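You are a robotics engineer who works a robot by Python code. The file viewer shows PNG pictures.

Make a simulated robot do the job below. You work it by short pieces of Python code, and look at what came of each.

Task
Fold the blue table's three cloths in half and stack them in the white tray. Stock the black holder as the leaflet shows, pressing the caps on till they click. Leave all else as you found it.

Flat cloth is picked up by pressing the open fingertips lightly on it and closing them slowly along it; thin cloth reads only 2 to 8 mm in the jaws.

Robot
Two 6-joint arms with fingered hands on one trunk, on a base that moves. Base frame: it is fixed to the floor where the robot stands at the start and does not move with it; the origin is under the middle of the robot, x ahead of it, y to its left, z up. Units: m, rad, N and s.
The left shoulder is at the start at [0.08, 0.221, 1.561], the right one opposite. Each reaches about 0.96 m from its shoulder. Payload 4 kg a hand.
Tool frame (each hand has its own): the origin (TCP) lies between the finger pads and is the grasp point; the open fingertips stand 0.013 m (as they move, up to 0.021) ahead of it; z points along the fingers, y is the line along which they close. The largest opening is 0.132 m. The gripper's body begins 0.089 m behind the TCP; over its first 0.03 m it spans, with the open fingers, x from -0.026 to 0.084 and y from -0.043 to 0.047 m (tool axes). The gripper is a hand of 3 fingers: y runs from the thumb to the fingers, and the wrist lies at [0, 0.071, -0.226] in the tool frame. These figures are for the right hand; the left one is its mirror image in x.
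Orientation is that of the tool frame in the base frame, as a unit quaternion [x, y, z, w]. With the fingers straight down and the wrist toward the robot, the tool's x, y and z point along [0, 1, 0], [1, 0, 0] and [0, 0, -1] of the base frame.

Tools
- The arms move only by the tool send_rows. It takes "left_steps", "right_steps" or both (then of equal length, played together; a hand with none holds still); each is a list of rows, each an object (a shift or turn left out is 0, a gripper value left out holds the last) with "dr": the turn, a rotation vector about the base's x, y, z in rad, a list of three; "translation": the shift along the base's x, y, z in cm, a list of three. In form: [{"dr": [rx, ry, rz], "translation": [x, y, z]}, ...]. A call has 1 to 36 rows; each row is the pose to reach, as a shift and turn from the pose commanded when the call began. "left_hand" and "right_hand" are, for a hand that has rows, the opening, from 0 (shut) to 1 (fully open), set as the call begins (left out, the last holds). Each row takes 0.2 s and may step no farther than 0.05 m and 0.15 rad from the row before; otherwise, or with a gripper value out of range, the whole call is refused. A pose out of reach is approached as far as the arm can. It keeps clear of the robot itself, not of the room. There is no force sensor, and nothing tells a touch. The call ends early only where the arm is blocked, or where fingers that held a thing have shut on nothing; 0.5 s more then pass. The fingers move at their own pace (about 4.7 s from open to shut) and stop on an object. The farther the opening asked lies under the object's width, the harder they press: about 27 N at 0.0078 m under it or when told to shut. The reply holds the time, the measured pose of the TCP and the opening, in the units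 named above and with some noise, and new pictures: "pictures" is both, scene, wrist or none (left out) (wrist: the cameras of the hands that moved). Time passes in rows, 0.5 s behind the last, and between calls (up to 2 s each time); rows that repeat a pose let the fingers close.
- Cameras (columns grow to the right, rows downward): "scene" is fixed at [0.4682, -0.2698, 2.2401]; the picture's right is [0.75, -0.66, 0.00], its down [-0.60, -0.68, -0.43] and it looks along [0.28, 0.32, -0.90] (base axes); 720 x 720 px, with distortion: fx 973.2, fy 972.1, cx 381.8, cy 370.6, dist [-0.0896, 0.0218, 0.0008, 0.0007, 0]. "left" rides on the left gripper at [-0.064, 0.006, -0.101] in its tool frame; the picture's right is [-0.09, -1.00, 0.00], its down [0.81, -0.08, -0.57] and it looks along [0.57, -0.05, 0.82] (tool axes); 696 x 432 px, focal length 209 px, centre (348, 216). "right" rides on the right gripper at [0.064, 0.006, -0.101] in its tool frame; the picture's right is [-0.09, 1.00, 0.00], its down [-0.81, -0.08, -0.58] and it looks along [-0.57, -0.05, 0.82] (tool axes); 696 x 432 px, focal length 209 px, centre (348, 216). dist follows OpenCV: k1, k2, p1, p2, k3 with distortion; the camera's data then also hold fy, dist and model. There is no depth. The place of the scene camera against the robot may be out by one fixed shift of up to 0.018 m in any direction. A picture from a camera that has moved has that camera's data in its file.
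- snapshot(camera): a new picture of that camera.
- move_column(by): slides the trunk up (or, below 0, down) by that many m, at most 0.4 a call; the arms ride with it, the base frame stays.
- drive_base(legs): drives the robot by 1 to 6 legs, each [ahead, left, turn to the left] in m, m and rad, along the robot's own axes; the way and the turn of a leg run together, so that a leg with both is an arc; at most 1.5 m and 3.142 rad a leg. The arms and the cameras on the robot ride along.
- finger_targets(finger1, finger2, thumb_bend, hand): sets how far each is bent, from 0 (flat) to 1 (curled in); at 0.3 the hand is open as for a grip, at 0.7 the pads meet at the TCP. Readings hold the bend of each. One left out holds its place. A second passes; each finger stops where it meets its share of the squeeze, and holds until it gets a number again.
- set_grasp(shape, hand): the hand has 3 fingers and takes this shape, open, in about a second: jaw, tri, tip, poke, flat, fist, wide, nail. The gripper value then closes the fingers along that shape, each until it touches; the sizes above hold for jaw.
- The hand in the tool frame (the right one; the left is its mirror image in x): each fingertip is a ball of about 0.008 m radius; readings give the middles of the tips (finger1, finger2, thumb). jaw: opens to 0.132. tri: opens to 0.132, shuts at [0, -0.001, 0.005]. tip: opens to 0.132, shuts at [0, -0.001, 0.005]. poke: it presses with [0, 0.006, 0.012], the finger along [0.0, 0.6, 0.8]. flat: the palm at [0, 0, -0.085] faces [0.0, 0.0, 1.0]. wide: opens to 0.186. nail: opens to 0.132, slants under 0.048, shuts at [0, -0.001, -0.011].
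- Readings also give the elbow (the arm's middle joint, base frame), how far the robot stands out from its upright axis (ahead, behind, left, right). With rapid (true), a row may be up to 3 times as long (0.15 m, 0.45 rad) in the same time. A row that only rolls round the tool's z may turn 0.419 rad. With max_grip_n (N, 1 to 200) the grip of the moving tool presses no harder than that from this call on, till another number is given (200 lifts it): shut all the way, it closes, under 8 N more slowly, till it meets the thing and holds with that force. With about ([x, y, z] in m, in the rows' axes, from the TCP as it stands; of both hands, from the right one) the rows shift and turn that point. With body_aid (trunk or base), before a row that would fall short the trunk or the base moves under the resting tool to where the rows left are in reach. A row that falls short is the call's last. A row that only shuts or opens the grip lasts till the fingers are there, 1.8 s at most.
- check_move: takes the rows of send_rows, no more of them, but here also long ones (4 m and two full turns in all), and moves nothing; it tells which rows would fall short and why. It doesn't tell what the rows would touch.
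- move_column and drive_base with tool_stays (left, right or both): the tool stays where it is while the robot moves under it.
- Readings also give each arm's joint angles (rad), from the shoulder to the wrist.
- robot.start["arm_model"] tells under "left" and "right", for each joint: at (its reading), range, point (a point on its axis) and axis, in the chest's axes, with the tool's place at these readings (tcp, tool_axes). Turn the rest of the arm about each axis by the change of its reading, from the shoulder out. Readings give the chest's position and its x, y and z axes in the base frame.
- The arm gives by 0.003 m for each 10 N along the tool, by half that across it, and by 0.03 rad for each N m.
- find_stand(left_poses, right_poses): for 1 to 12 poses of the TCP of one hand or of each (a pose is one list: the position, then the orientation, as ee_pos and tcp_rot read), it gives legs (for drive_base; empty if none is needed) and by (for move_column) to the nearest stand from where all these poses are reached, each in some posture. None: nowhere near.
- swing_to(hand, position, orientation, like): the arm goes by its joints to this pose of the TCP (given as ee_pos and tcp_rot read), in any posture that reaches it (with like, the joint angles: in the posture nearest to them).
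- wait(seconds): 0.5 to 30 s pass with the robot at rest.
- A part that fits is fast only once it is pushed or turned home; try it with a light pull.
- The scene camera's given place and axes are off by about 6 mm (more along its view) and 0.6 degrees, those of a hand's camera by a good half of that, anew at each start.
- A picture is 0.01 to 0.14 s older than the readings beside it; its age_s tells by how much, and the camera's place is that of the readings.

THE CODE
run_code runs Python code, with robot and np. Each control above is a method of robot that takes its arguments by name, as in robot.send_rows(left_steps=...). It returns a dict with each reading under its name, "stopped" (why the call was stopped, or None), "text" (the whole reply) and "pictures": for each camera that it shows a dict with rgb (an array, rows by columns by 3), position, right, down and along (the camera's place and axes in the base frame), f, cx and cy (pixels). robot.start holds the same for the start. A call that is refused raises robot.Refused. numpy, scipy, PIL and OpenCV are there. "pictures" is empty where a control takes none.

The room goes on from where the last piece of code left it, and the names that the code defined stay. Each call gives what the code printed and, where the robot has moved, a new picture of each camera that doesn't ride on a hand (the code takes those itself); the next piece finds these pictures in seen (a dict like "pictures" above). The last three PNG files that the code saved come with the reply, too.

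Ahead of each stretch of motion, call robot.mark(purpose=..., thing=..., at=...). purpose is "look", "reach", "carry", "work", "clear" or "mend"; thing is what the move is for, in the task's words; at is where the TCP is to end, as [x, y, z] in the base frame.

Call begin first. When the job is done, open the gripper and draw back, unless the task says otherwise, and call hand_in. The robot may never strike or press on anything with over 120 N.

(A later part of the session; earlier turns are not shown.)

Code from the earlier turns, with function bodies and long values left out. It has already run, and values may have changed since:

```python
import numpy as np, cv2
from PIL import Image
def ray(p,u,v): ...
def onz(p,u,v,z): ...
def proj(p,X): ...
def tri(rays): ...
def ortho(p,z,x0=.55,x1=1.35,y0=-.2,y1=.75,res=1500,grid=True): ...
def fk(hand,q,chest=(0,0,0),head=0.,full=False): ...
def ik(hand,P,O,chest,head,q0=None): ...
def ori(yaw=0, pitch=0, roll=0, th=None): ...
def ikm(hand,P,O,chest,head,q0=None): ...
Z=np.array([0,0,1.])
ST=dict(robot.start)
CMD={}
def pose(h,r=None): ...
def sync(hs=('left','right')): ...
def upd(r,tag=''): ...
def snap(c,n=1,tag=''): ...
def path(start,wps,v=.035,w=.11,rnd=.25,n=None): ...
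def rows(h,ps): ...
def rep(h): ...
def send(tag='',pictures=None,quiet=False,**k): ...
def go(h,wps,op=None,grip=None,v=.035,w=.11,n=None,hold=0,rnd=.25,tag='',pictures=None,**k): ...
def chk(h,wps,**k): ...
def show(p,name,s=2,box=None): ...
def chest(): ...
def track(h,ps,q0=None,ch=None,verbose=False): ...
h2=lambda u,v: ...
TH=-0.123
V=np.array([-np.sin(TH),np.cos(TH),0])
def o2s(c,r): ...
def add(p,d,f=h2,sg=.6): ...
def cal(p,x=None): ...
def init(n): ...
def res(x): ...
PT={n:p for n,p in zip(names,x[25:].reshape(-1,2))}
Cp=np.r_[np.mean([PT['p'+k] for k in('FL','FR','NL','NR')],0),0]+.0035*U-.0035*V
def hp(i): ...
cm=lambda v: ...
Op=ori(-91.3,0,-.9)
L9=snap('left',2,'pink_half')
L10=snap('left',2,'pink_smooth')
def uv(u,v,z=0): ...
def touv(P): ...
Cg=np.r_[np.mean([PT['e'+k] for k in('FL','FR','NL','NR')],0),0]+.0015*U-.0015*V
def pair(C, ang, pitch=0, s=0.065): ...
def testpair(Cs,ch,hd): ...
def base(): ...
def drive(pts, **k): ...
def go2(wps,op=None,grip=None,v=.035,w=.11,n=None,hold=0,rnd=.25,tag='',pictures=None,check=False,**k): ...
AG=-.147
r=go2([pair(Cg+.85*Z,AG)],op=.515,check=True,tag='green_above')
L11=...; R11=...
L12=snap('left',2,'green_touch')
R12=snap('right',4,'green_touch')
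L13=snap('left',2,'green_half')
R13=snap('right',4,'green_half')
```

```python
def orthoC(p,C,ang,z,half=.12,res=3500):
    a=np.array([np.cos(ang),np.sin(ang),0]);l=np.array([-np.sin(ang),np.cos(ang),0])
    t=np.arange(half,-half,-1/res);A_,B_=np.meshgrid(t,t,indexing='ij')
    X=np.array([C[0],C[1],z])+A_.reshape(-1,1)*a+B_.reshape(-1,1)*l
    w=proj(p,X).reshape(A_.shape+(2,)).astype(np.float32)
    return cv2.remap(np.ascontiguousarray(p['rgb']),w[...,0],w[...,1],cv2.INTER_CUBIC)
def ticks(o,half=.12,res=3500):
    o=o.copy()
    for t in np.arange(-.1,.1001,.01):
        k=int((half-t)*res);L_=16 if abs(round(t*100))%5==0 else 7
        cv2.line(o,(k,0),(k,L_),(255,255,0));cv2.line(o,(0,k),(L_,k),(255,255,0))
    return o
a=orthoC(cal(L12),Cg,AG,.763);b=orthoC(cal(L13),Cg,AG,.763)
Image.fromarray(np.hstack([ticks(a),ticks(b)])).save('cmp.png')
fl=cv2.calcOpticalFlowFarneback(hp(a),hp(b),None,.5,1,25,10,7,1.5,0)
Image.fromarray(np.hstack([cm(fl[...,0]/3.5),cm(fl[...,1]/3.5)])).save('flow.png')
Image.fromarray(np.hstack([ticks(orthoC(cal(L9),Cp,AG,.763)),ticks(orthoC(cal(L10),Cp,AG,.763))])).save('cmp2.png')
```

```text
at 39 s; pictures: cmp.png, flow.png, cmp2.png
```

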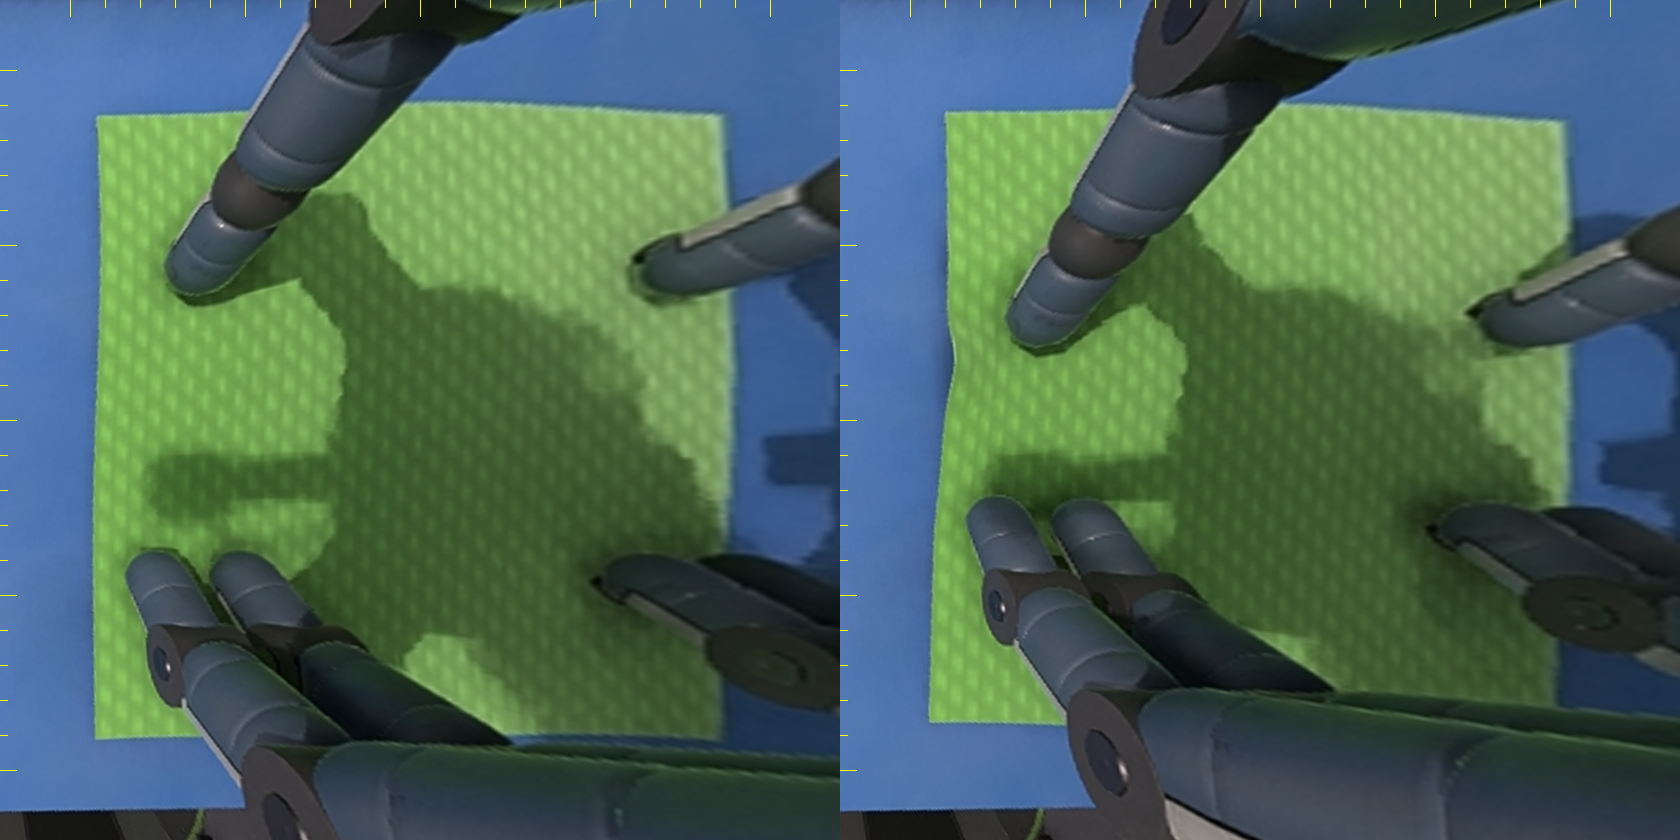

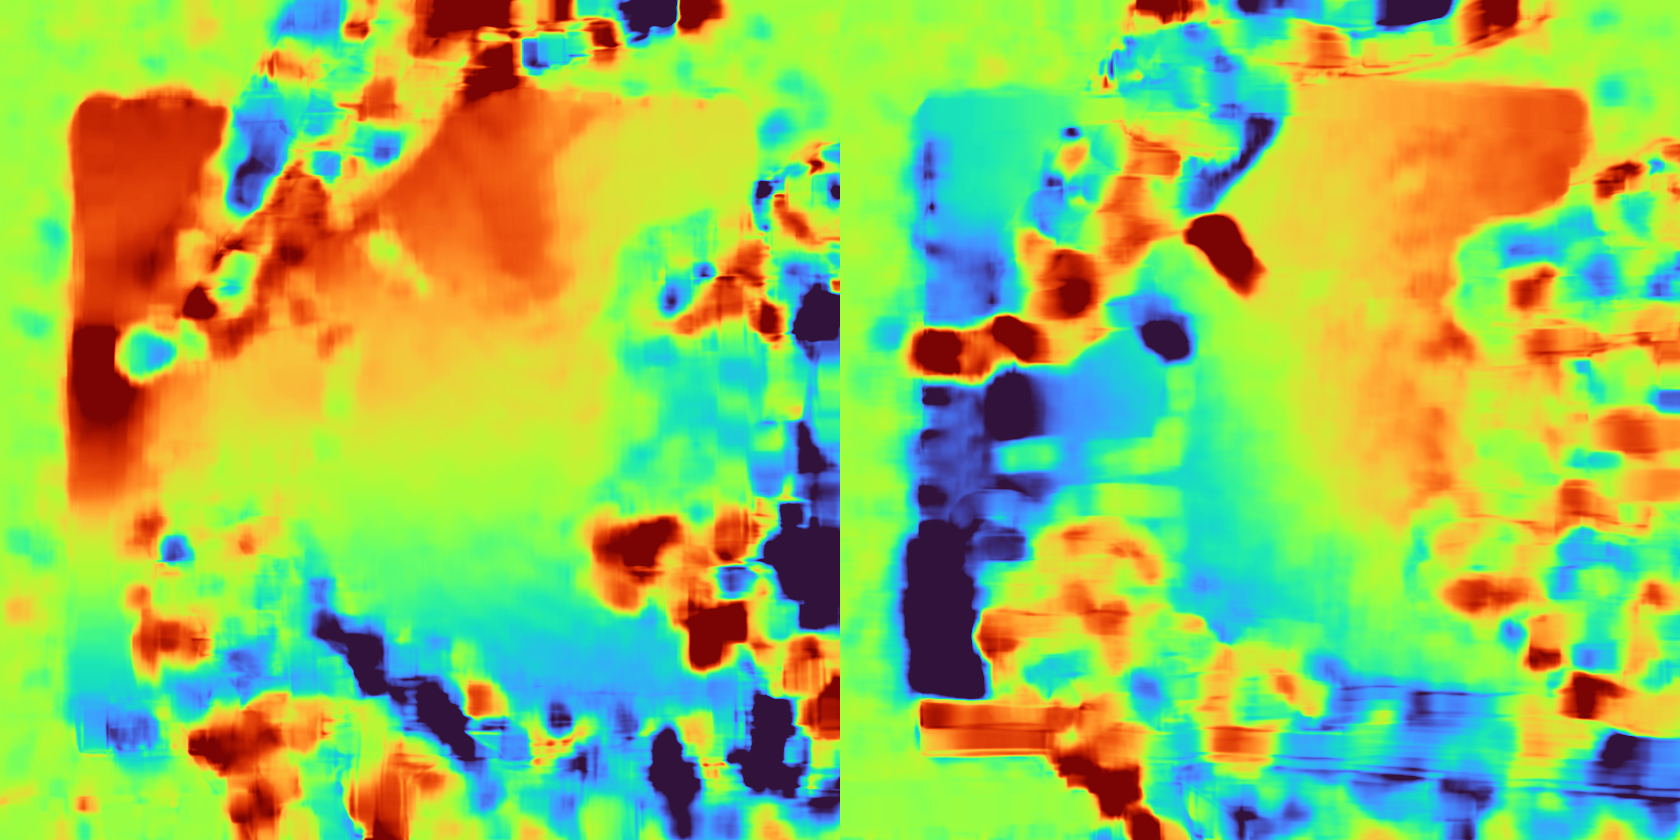

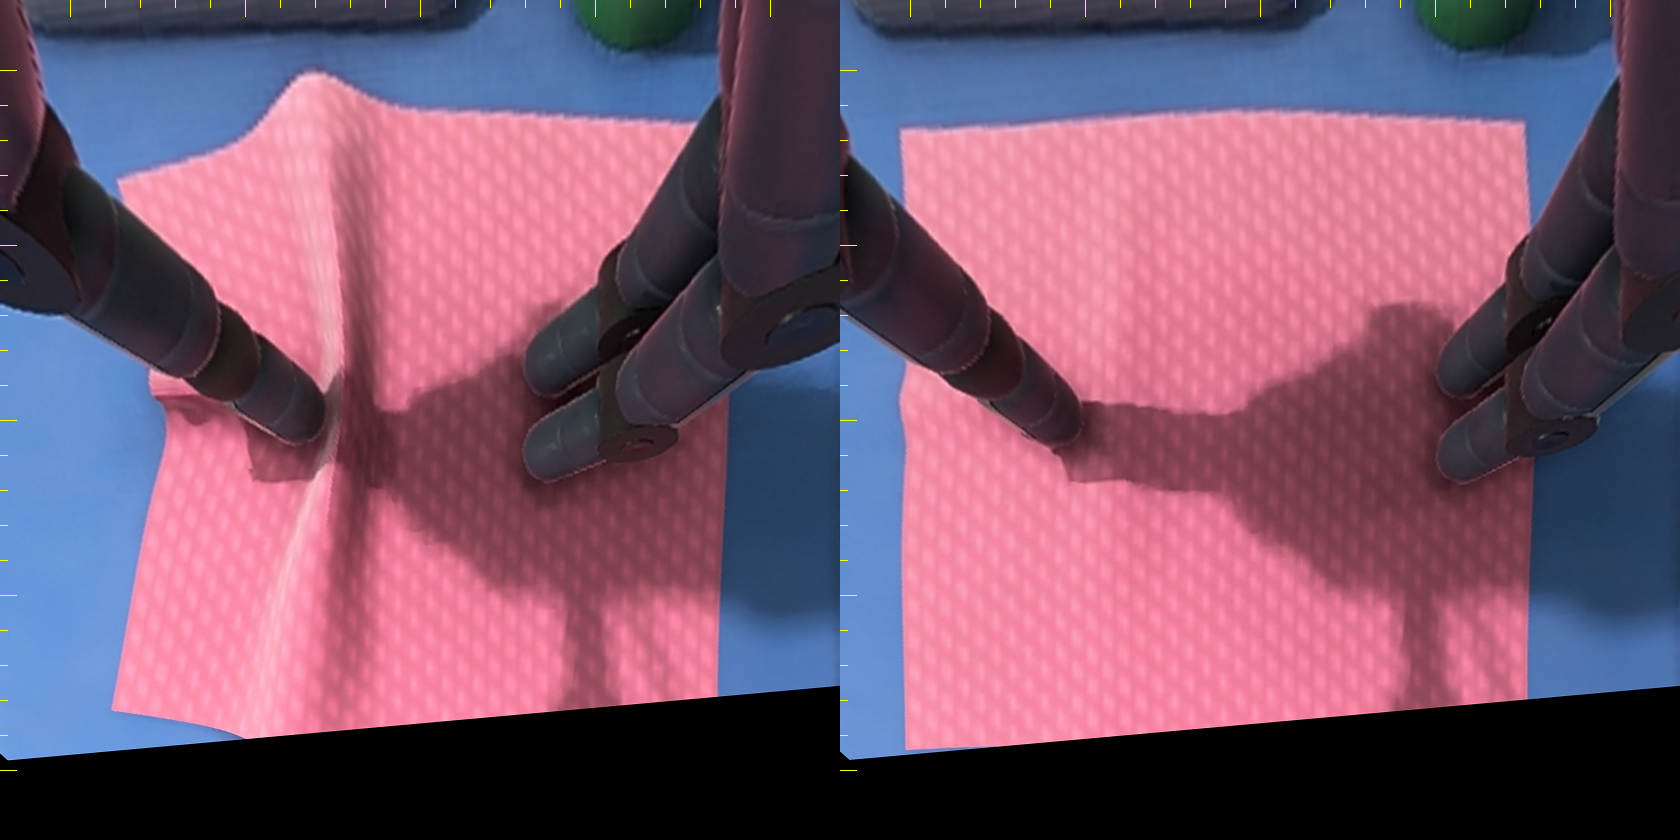

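```python
sync()
def both(name='q',extra=None):
    a=snap('left',2);b=snap('right',4)
    show(a,'l');show(b,'r');return a,b
t0=ST['clock']
P,O=CMD['left']
go('left',[(P-.0004*Z,O)],n=1,op=.17,grip=4,tag='green_l');print(ST['left_fingertips'],ST['clock']-t0)
L14,R14=both()
```

```text
left t=40.6 P [0.7082 0.0641 0.7739] err mm [-0.3  0.   0. ] rot [0.    0.003 0.   ] w 0.0228 q [-0.48 -0.12  1.65 -0.37 -0.91 -2.55] stop None
[[-0.0121, 0.0187, 0.0055], [0.0111, 0.0186, 0.0041], [-0.0009, -0.0163, 0.0028]] 1.3999999999999986
at 41 s; pictures: scene, l.png, r.png
```

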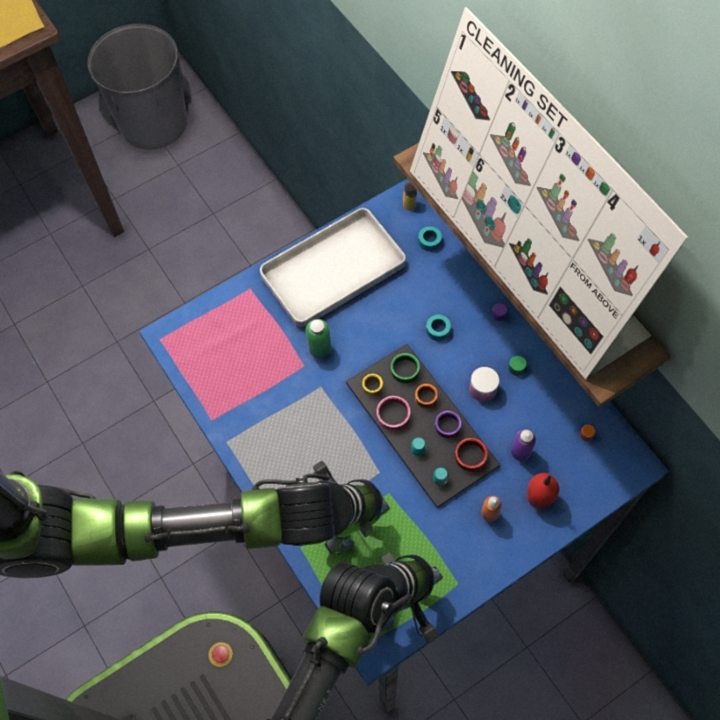

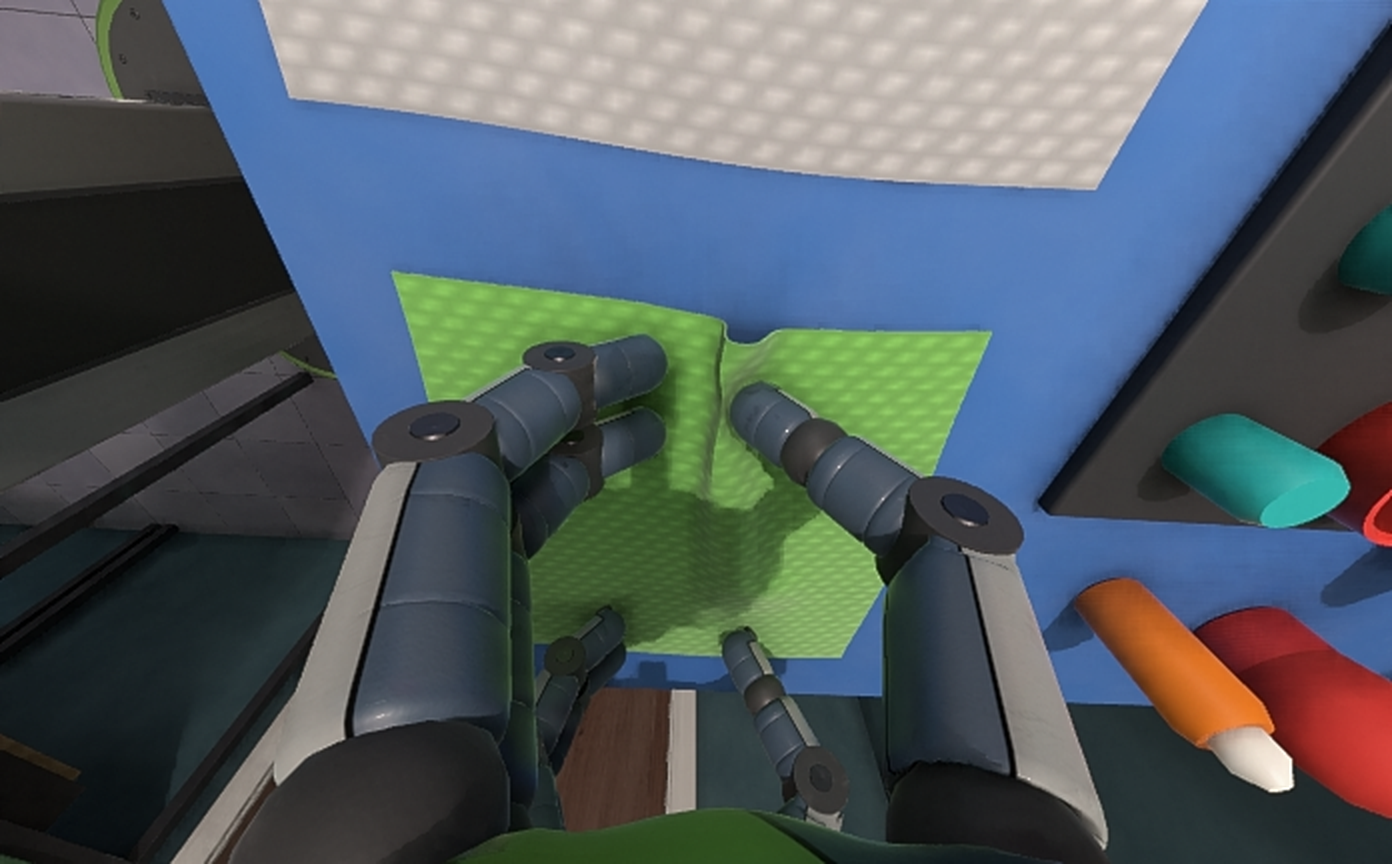

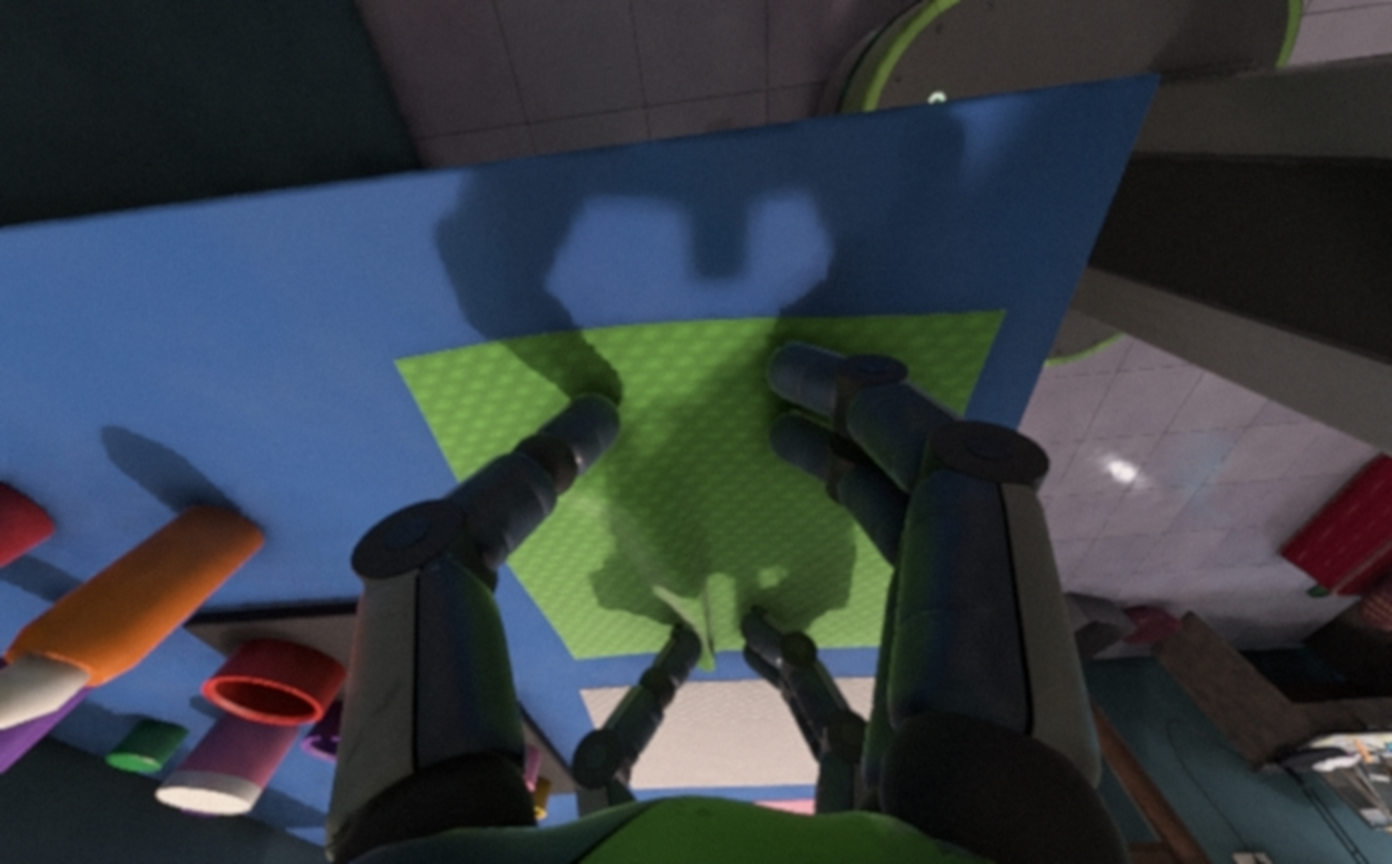

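```python
AG_=np.array([np.cos(AG),np.sin(AG),0])
def stroke(ops,dirv,z=None,tag='',share=.5,grip=None):
    # close to the given widths while the hand shifts so that the two fingers stay put
    k={}
    for h,wd in ops.items():
        P,O=CMD[h];d=(ST[h+'_width']-wd)*share
        P=P-d*dirv
        if z: P[2]=z[h]
        k[h]=[(P,O)];k[h+'_hand']=max(0,wd/.132)
    r=send(tag,quiet=True,max_grip_n=grip,**k)
    if r['stopped']:
        for h in('left','right'):
            if h+' hand' in r['stopped']: CMD[h]=pose(h)
    print('t %.1f'%ST['clock'],[(h,ST[h+'_ee_pos'],ST[h+'_width']) for h in ops])
ims=[]
for wd in(.035,.029):
    stroke({'right':wd},AG_,{'right':.7741},'green_r');ims.append(snap('right',3)['rgb'][130:370,180:520])
show(np.hstack(ims),'q',2.4);show(snap('left',2),'l')
```

```text
!! stopped in row 1 (right hand): the held thing left the tool; the commanded pose is now the measured one ["right joints allow a turn about the tool's z of: [0.698, -0.349]"]
t 42.1 [('right', [0.6849, -0.0642, 0.7747], 0.0372)]
t 42.9 [('right', [0.6809, -0.064, 0.7752], 0.0344)]
at 43 s; pictures: scene, q.png, l.png
```

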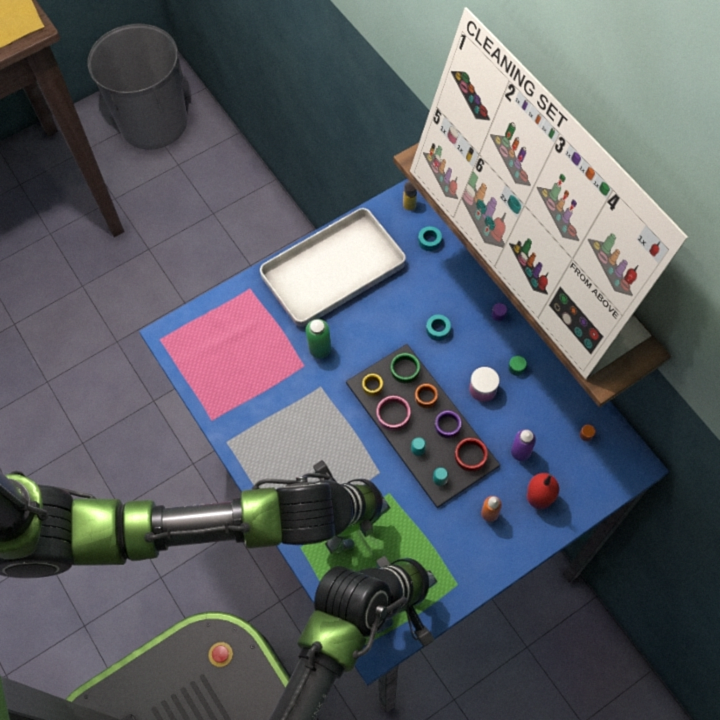

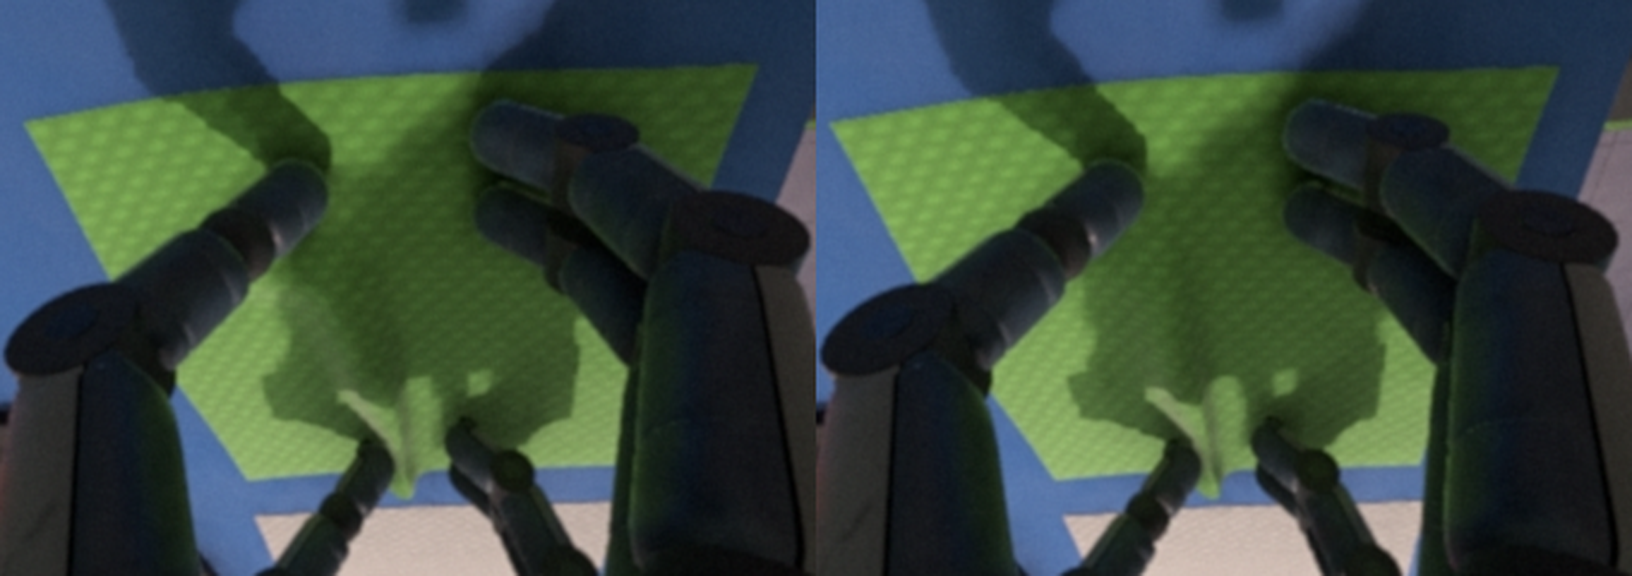

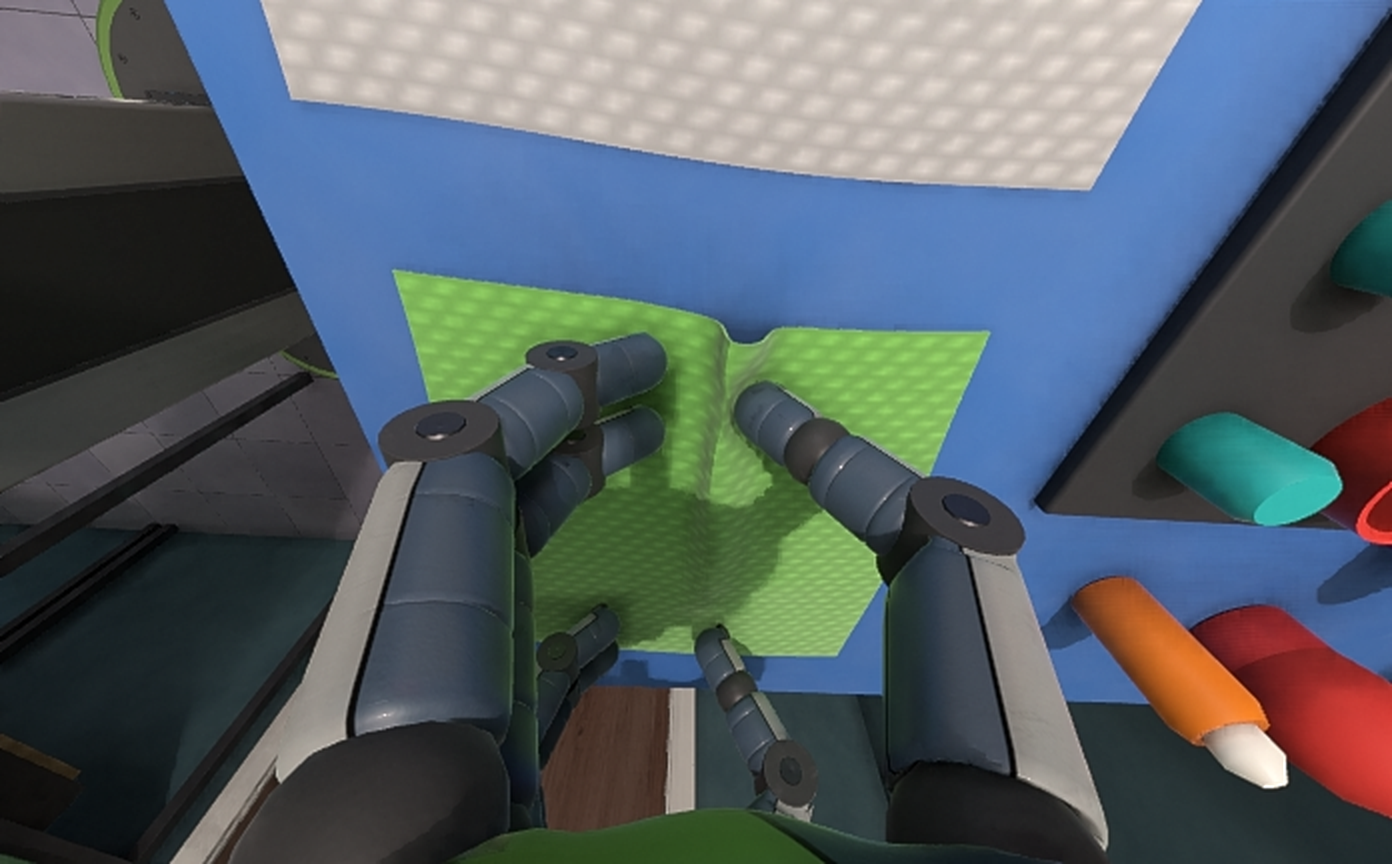

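```python
robot.mark(purpose='mend',thing='green cloth',at=[*Cg[:2],.774])
sync()
PR=pair(Cg+.80*Z,AG)['right']
go('right',[(CMD['right'][0]+.008*Z,None),PR],n=3,grip=200,tag='rlift',quiet=True)
L15=snap('left',2);show(L15,'l0')
robot.mark(purpose='work',thing='green cloth',at=[*Cg[:2],.774])
P,O=CMD['left']
r=send('lshut',left=path(CMD['left'],[(P-.008*AG_-.0005*Z,O)],n=4)+[(P-.008*AG_-.0005*Z,O)]*2,left_hand=0,right=[CMD['right']]*6,right_hand=.45,max_grip_n=200)
print(ST['left_fingertips'],ST['left_bend'])
L16,R16=both()
```

```text
left t=46.1 P [0.7012 0.0651 0.7739] err mm [ 0.4 -0.4 -0.4] rot [ 0.001 -0.002 -0.   ] w 0.008 q [-0.49 -0.14  1.66 -0.38 -0.91 -2.54] stop None
right t=46.1 P [ 0.6891 -0.0644  0.7988] err mm [-0.   0.5 -1.2] rot [-0.002 -0.001 -0.   ] w 0.0588 q [-0.5  -0.13  1.73 -0.4  -1.   -2.5 ] stop None
[[-0.0115, 0.0061, 0.0017], [0.0118, 0.0067, 0.0033], [0.0, -0.0027, 0.0001]] [0.72, 0.71, 0.8]
at 46 s; pictures: scene, l0.png, l.png, r.png
```

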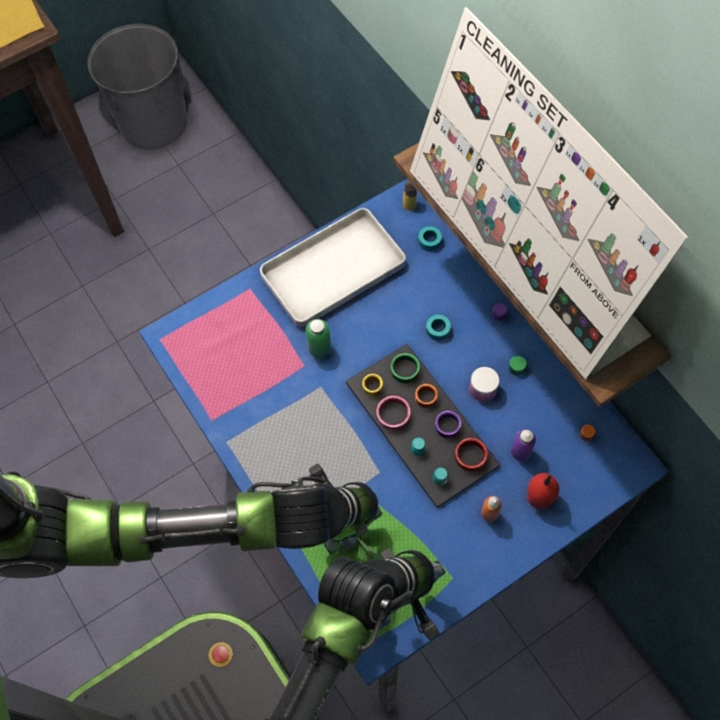

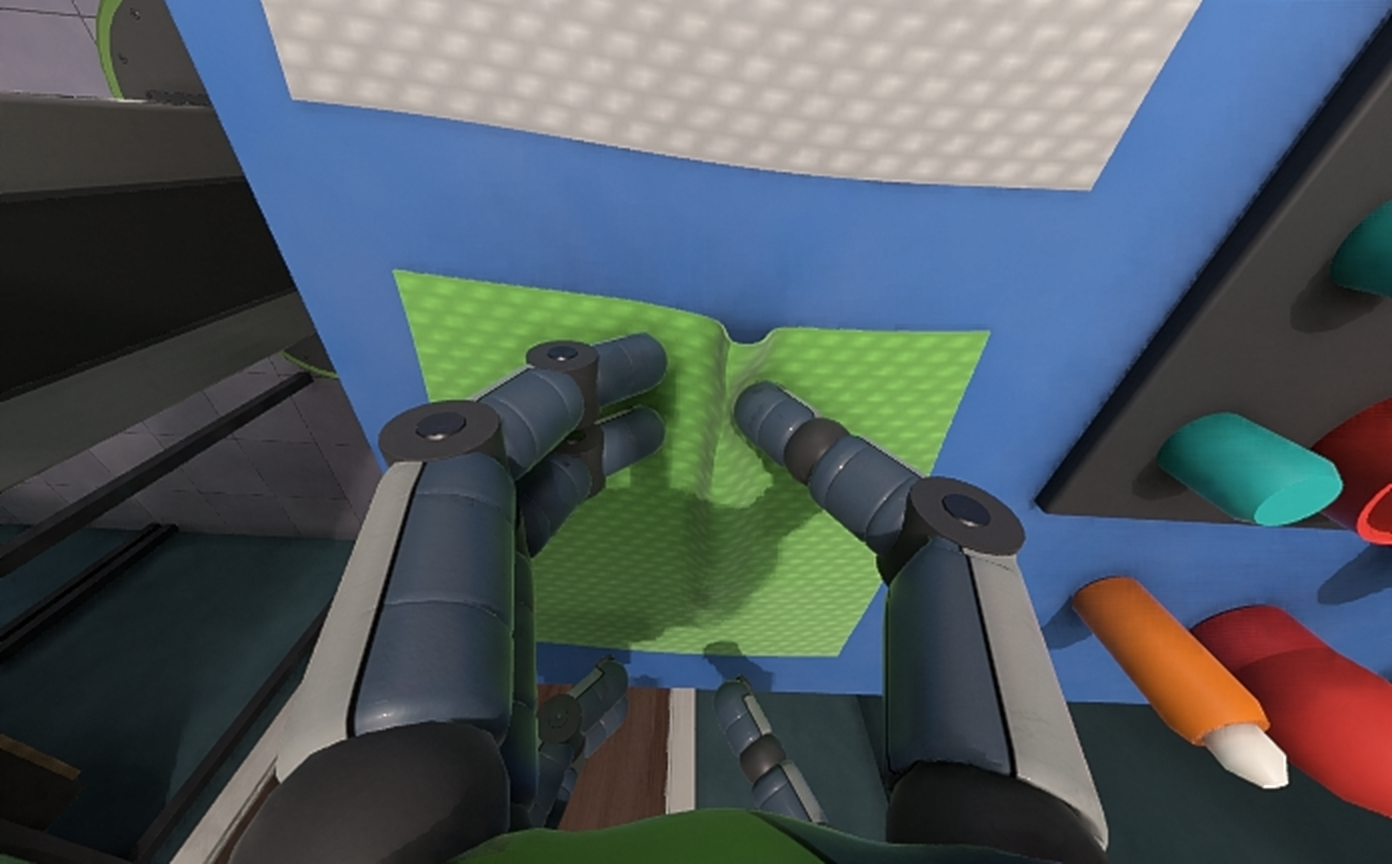

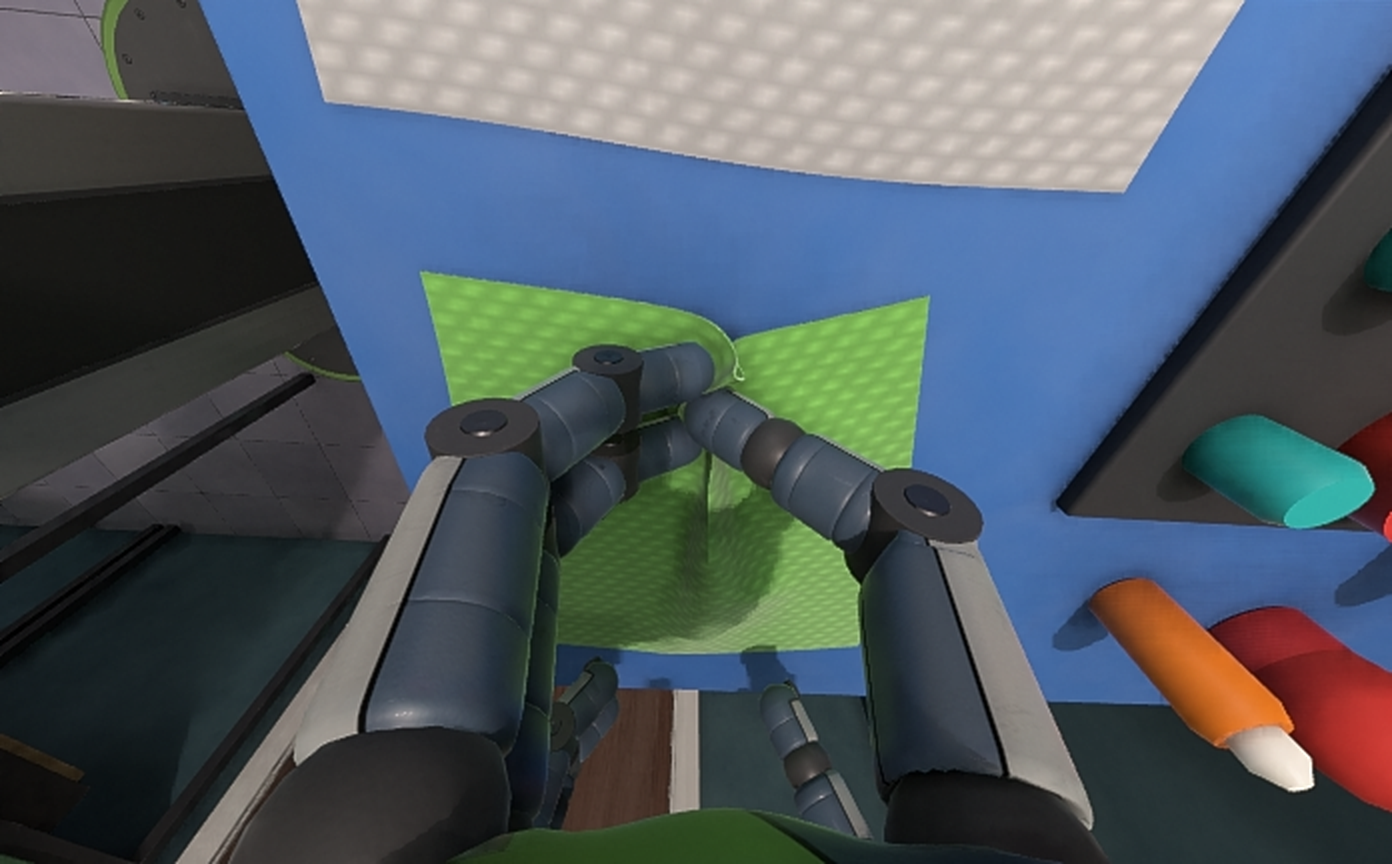

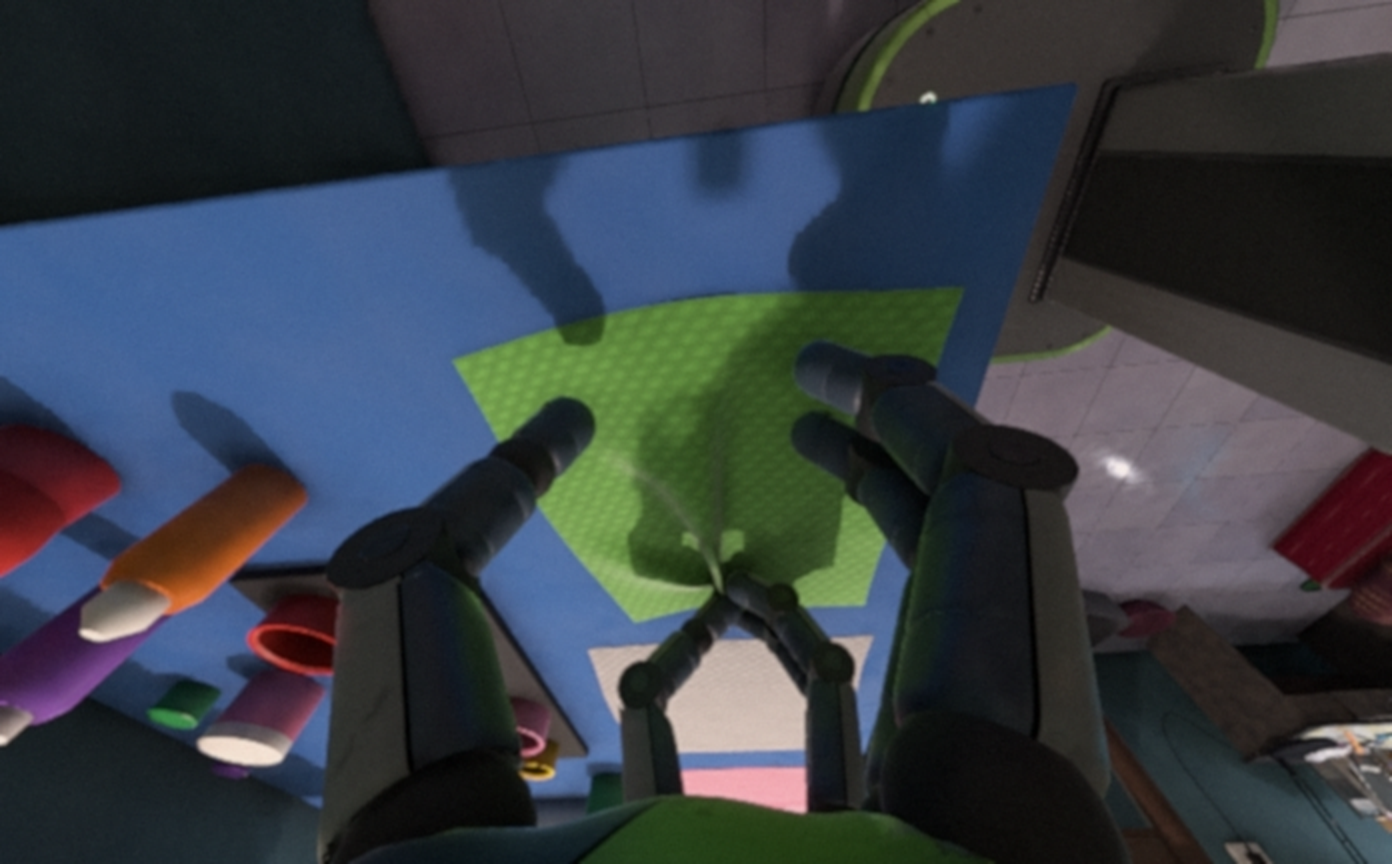

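```python
def loc(P,C=None,ang=None):
    C=Cg if C is None else C;ang=AG if ang is None else ang
    d=np.array(P)[:2]-C[:2];return np.array([d[0]*np.cos(ang)+d[1]*np.sin(ang),-d[0]*np.sin(ang)+d[1]*np.cos(ang)]).round(4)
print('NL',loc(onz(cal(L16),*h2(421,271),.763)),'FL',loc(onz(cal(L16),*h2(930,296),.763)),'tcp',loc(ST['left_ee_pos']),'foot',loc(onz(cal(L16),*h2(738,340),.763)))
P,O=CMD['left']
go('left',[(P+.03*Z-.003*np.array([-np.sin(AG),np.cos(AG),0]),O)],v=.012,tag='lraise')
L17,R17=both()
Image.fromarray(np.hstack([ticks(orthoC(cal(L17),Cg,AG,.763)),ticks(orthoC(cal(R17),Cg,AG,.763))])).save('cmp2.png')
```

```text
NL [-0.0843  0.0959] FL [0.0483 0.1014] tcp [-0.0071  0.0654] foot [-0.0007  0.0846]
left t=47.3 P [0.7008 0.0623 0.8038] err mm [ 0.5 -0.2 -0.5] rot [-0.002 -0.001  0.   ] w 0.0076 q [-0.5  -0.15  1.76 -0.36 -1.   -2.57] stop None
at 47 s; pictures: scene, l.png, r.png, cmp2.png
```

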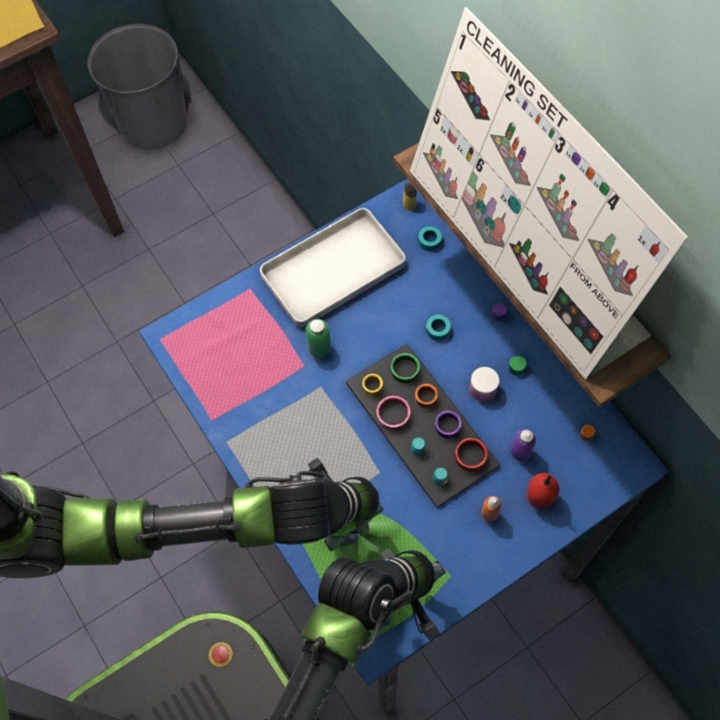

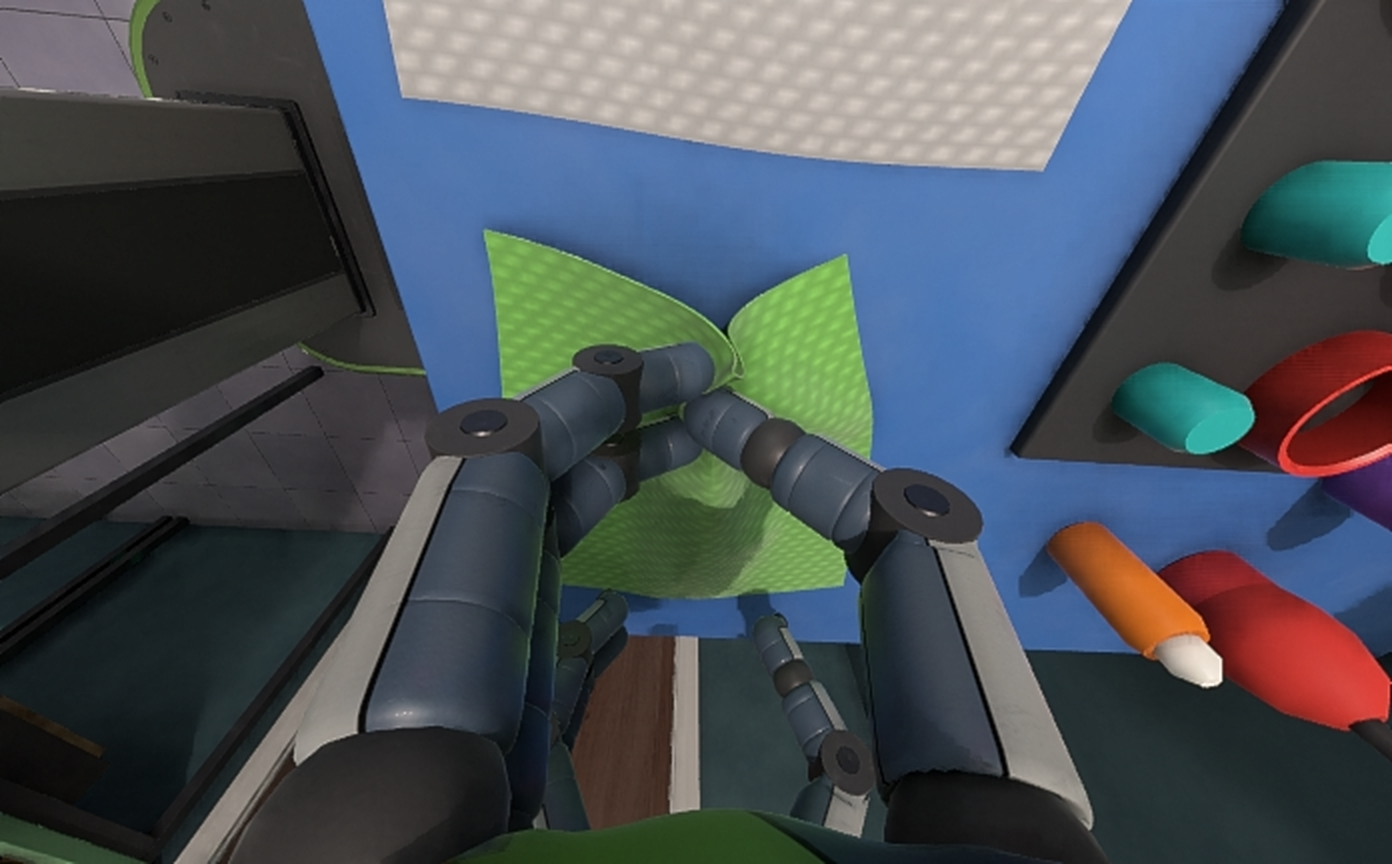

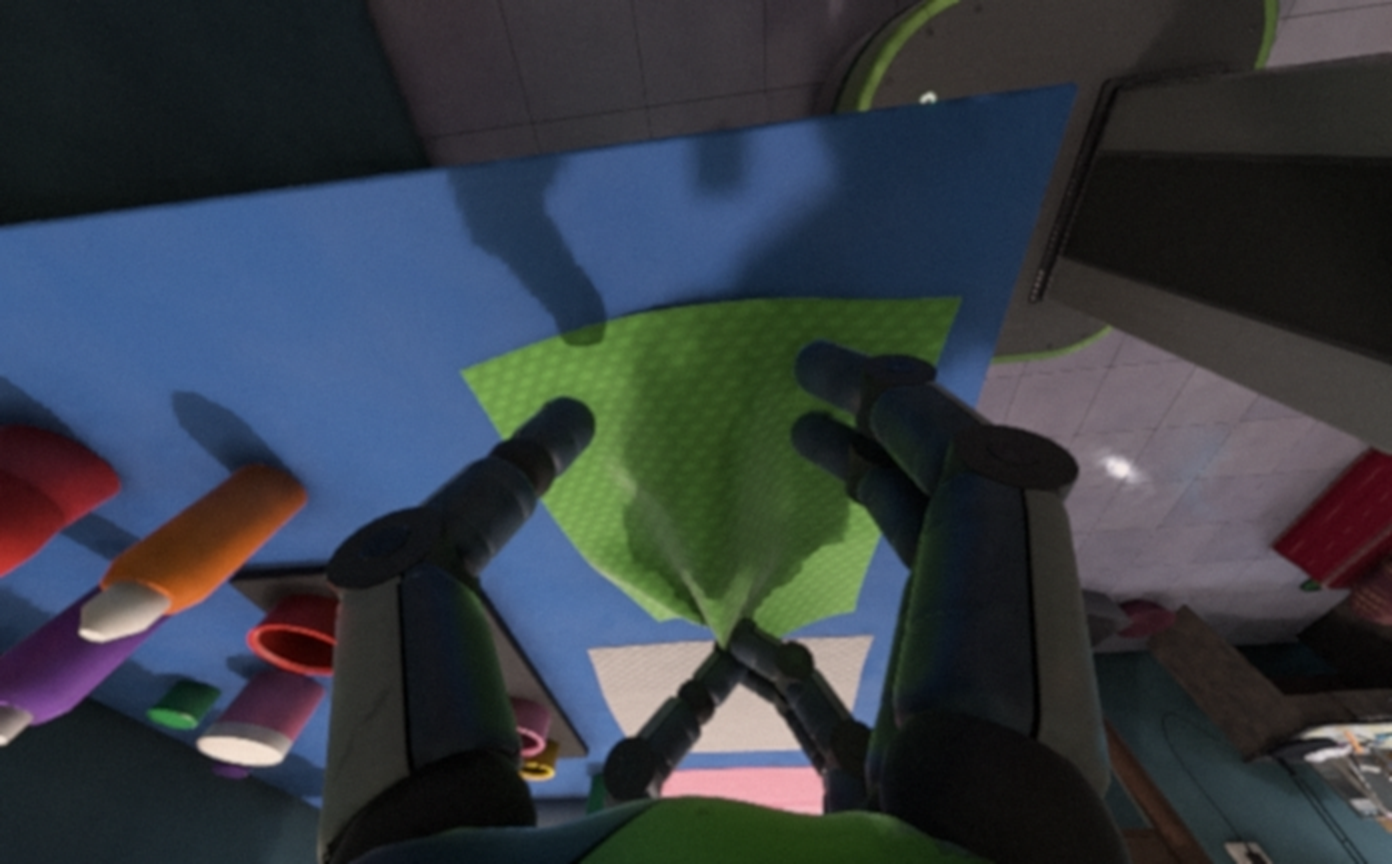

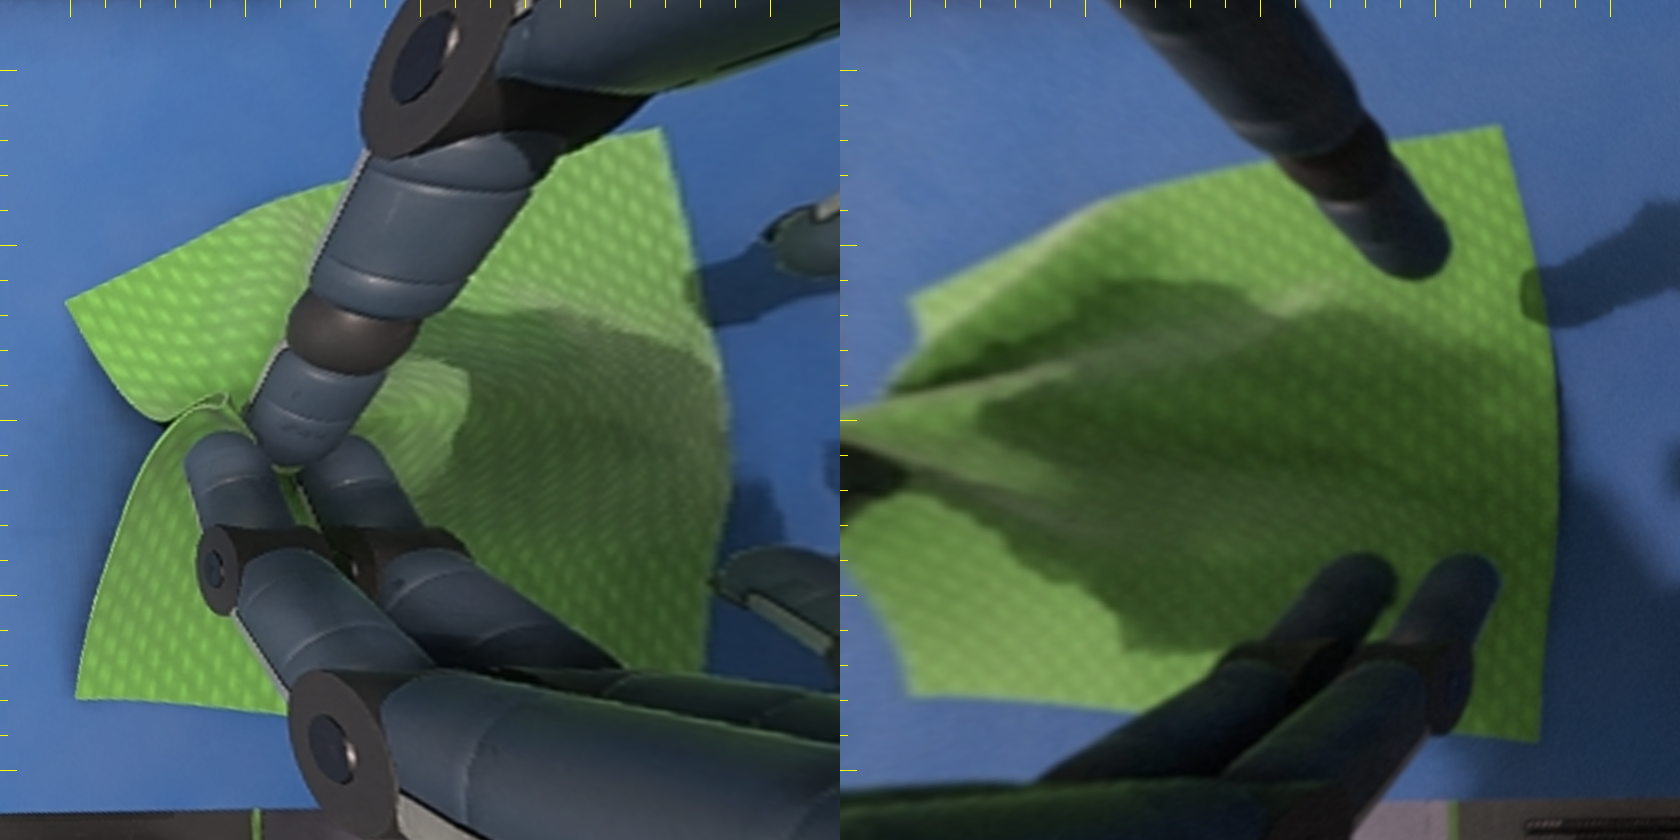

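```python
LG=np.array([-np.sin(AG),np.cos(AG),0])
fr=onz(cal(R17),*h2(460,372),.763);nr=onz(cal(R17),*h2(962,296),.763);print(loc(fr),loc(nr))
mid=(fr+nr)/2;e=(fr-nr);ang=np.arctan2(e[1],e[0]);print(ang-AG)
Pr=mid+.016*np.array([-np.sin(ang),np.cos(ang),0]);Pr[2]=.7742;Or=ori(180,-.4,0,ang);print(loc(Pr))
sync(['right'])
go('right',[(Pr+.012*Z,Or),(Pr,Or)],v=.012,op=.5,tag='rtouch')
a=snap('right',3)
go('right',[(Pr,Or)],n=1,op=.25,tag='rhalf')
L18,R18=both();show(a,'r0')
```

```text
[ 0.0844 -0.0681] [-0.0921 -0.0797]
0.06553003979033627
[-0.0049 -0.058 ]
right t=48.5 P [ 0.6851 -0.0573  0.7748] err mm [-0.2 -0.1  0.6] rot [0.003 0.001 0.001] w 0.0656 q [-0.51 -0.13  1.66 -0.37 -0.92 -2.54] stop None
right t=49.7 P [ 0.6849 -0.0574  0.7743] err mm [-0.4 -0.2  0.1] rot [0.003 0.001 0.001] w 0.0288 q [-0.51 -0.13  1.66 -0.37 -0.92 -2.54] stop stopped in row 1 (right hand): the held thing left the tool; the commanded pose is now the measured one
  !! stopped in row 1 (right hand): the held thing left the tool; the commanded pose is now the measured one ["right joints allow a turn about the tool's z of: [0.524, -0.175]"]
at 50 s; pictures: scene, l.png, r.png, r0.png
```

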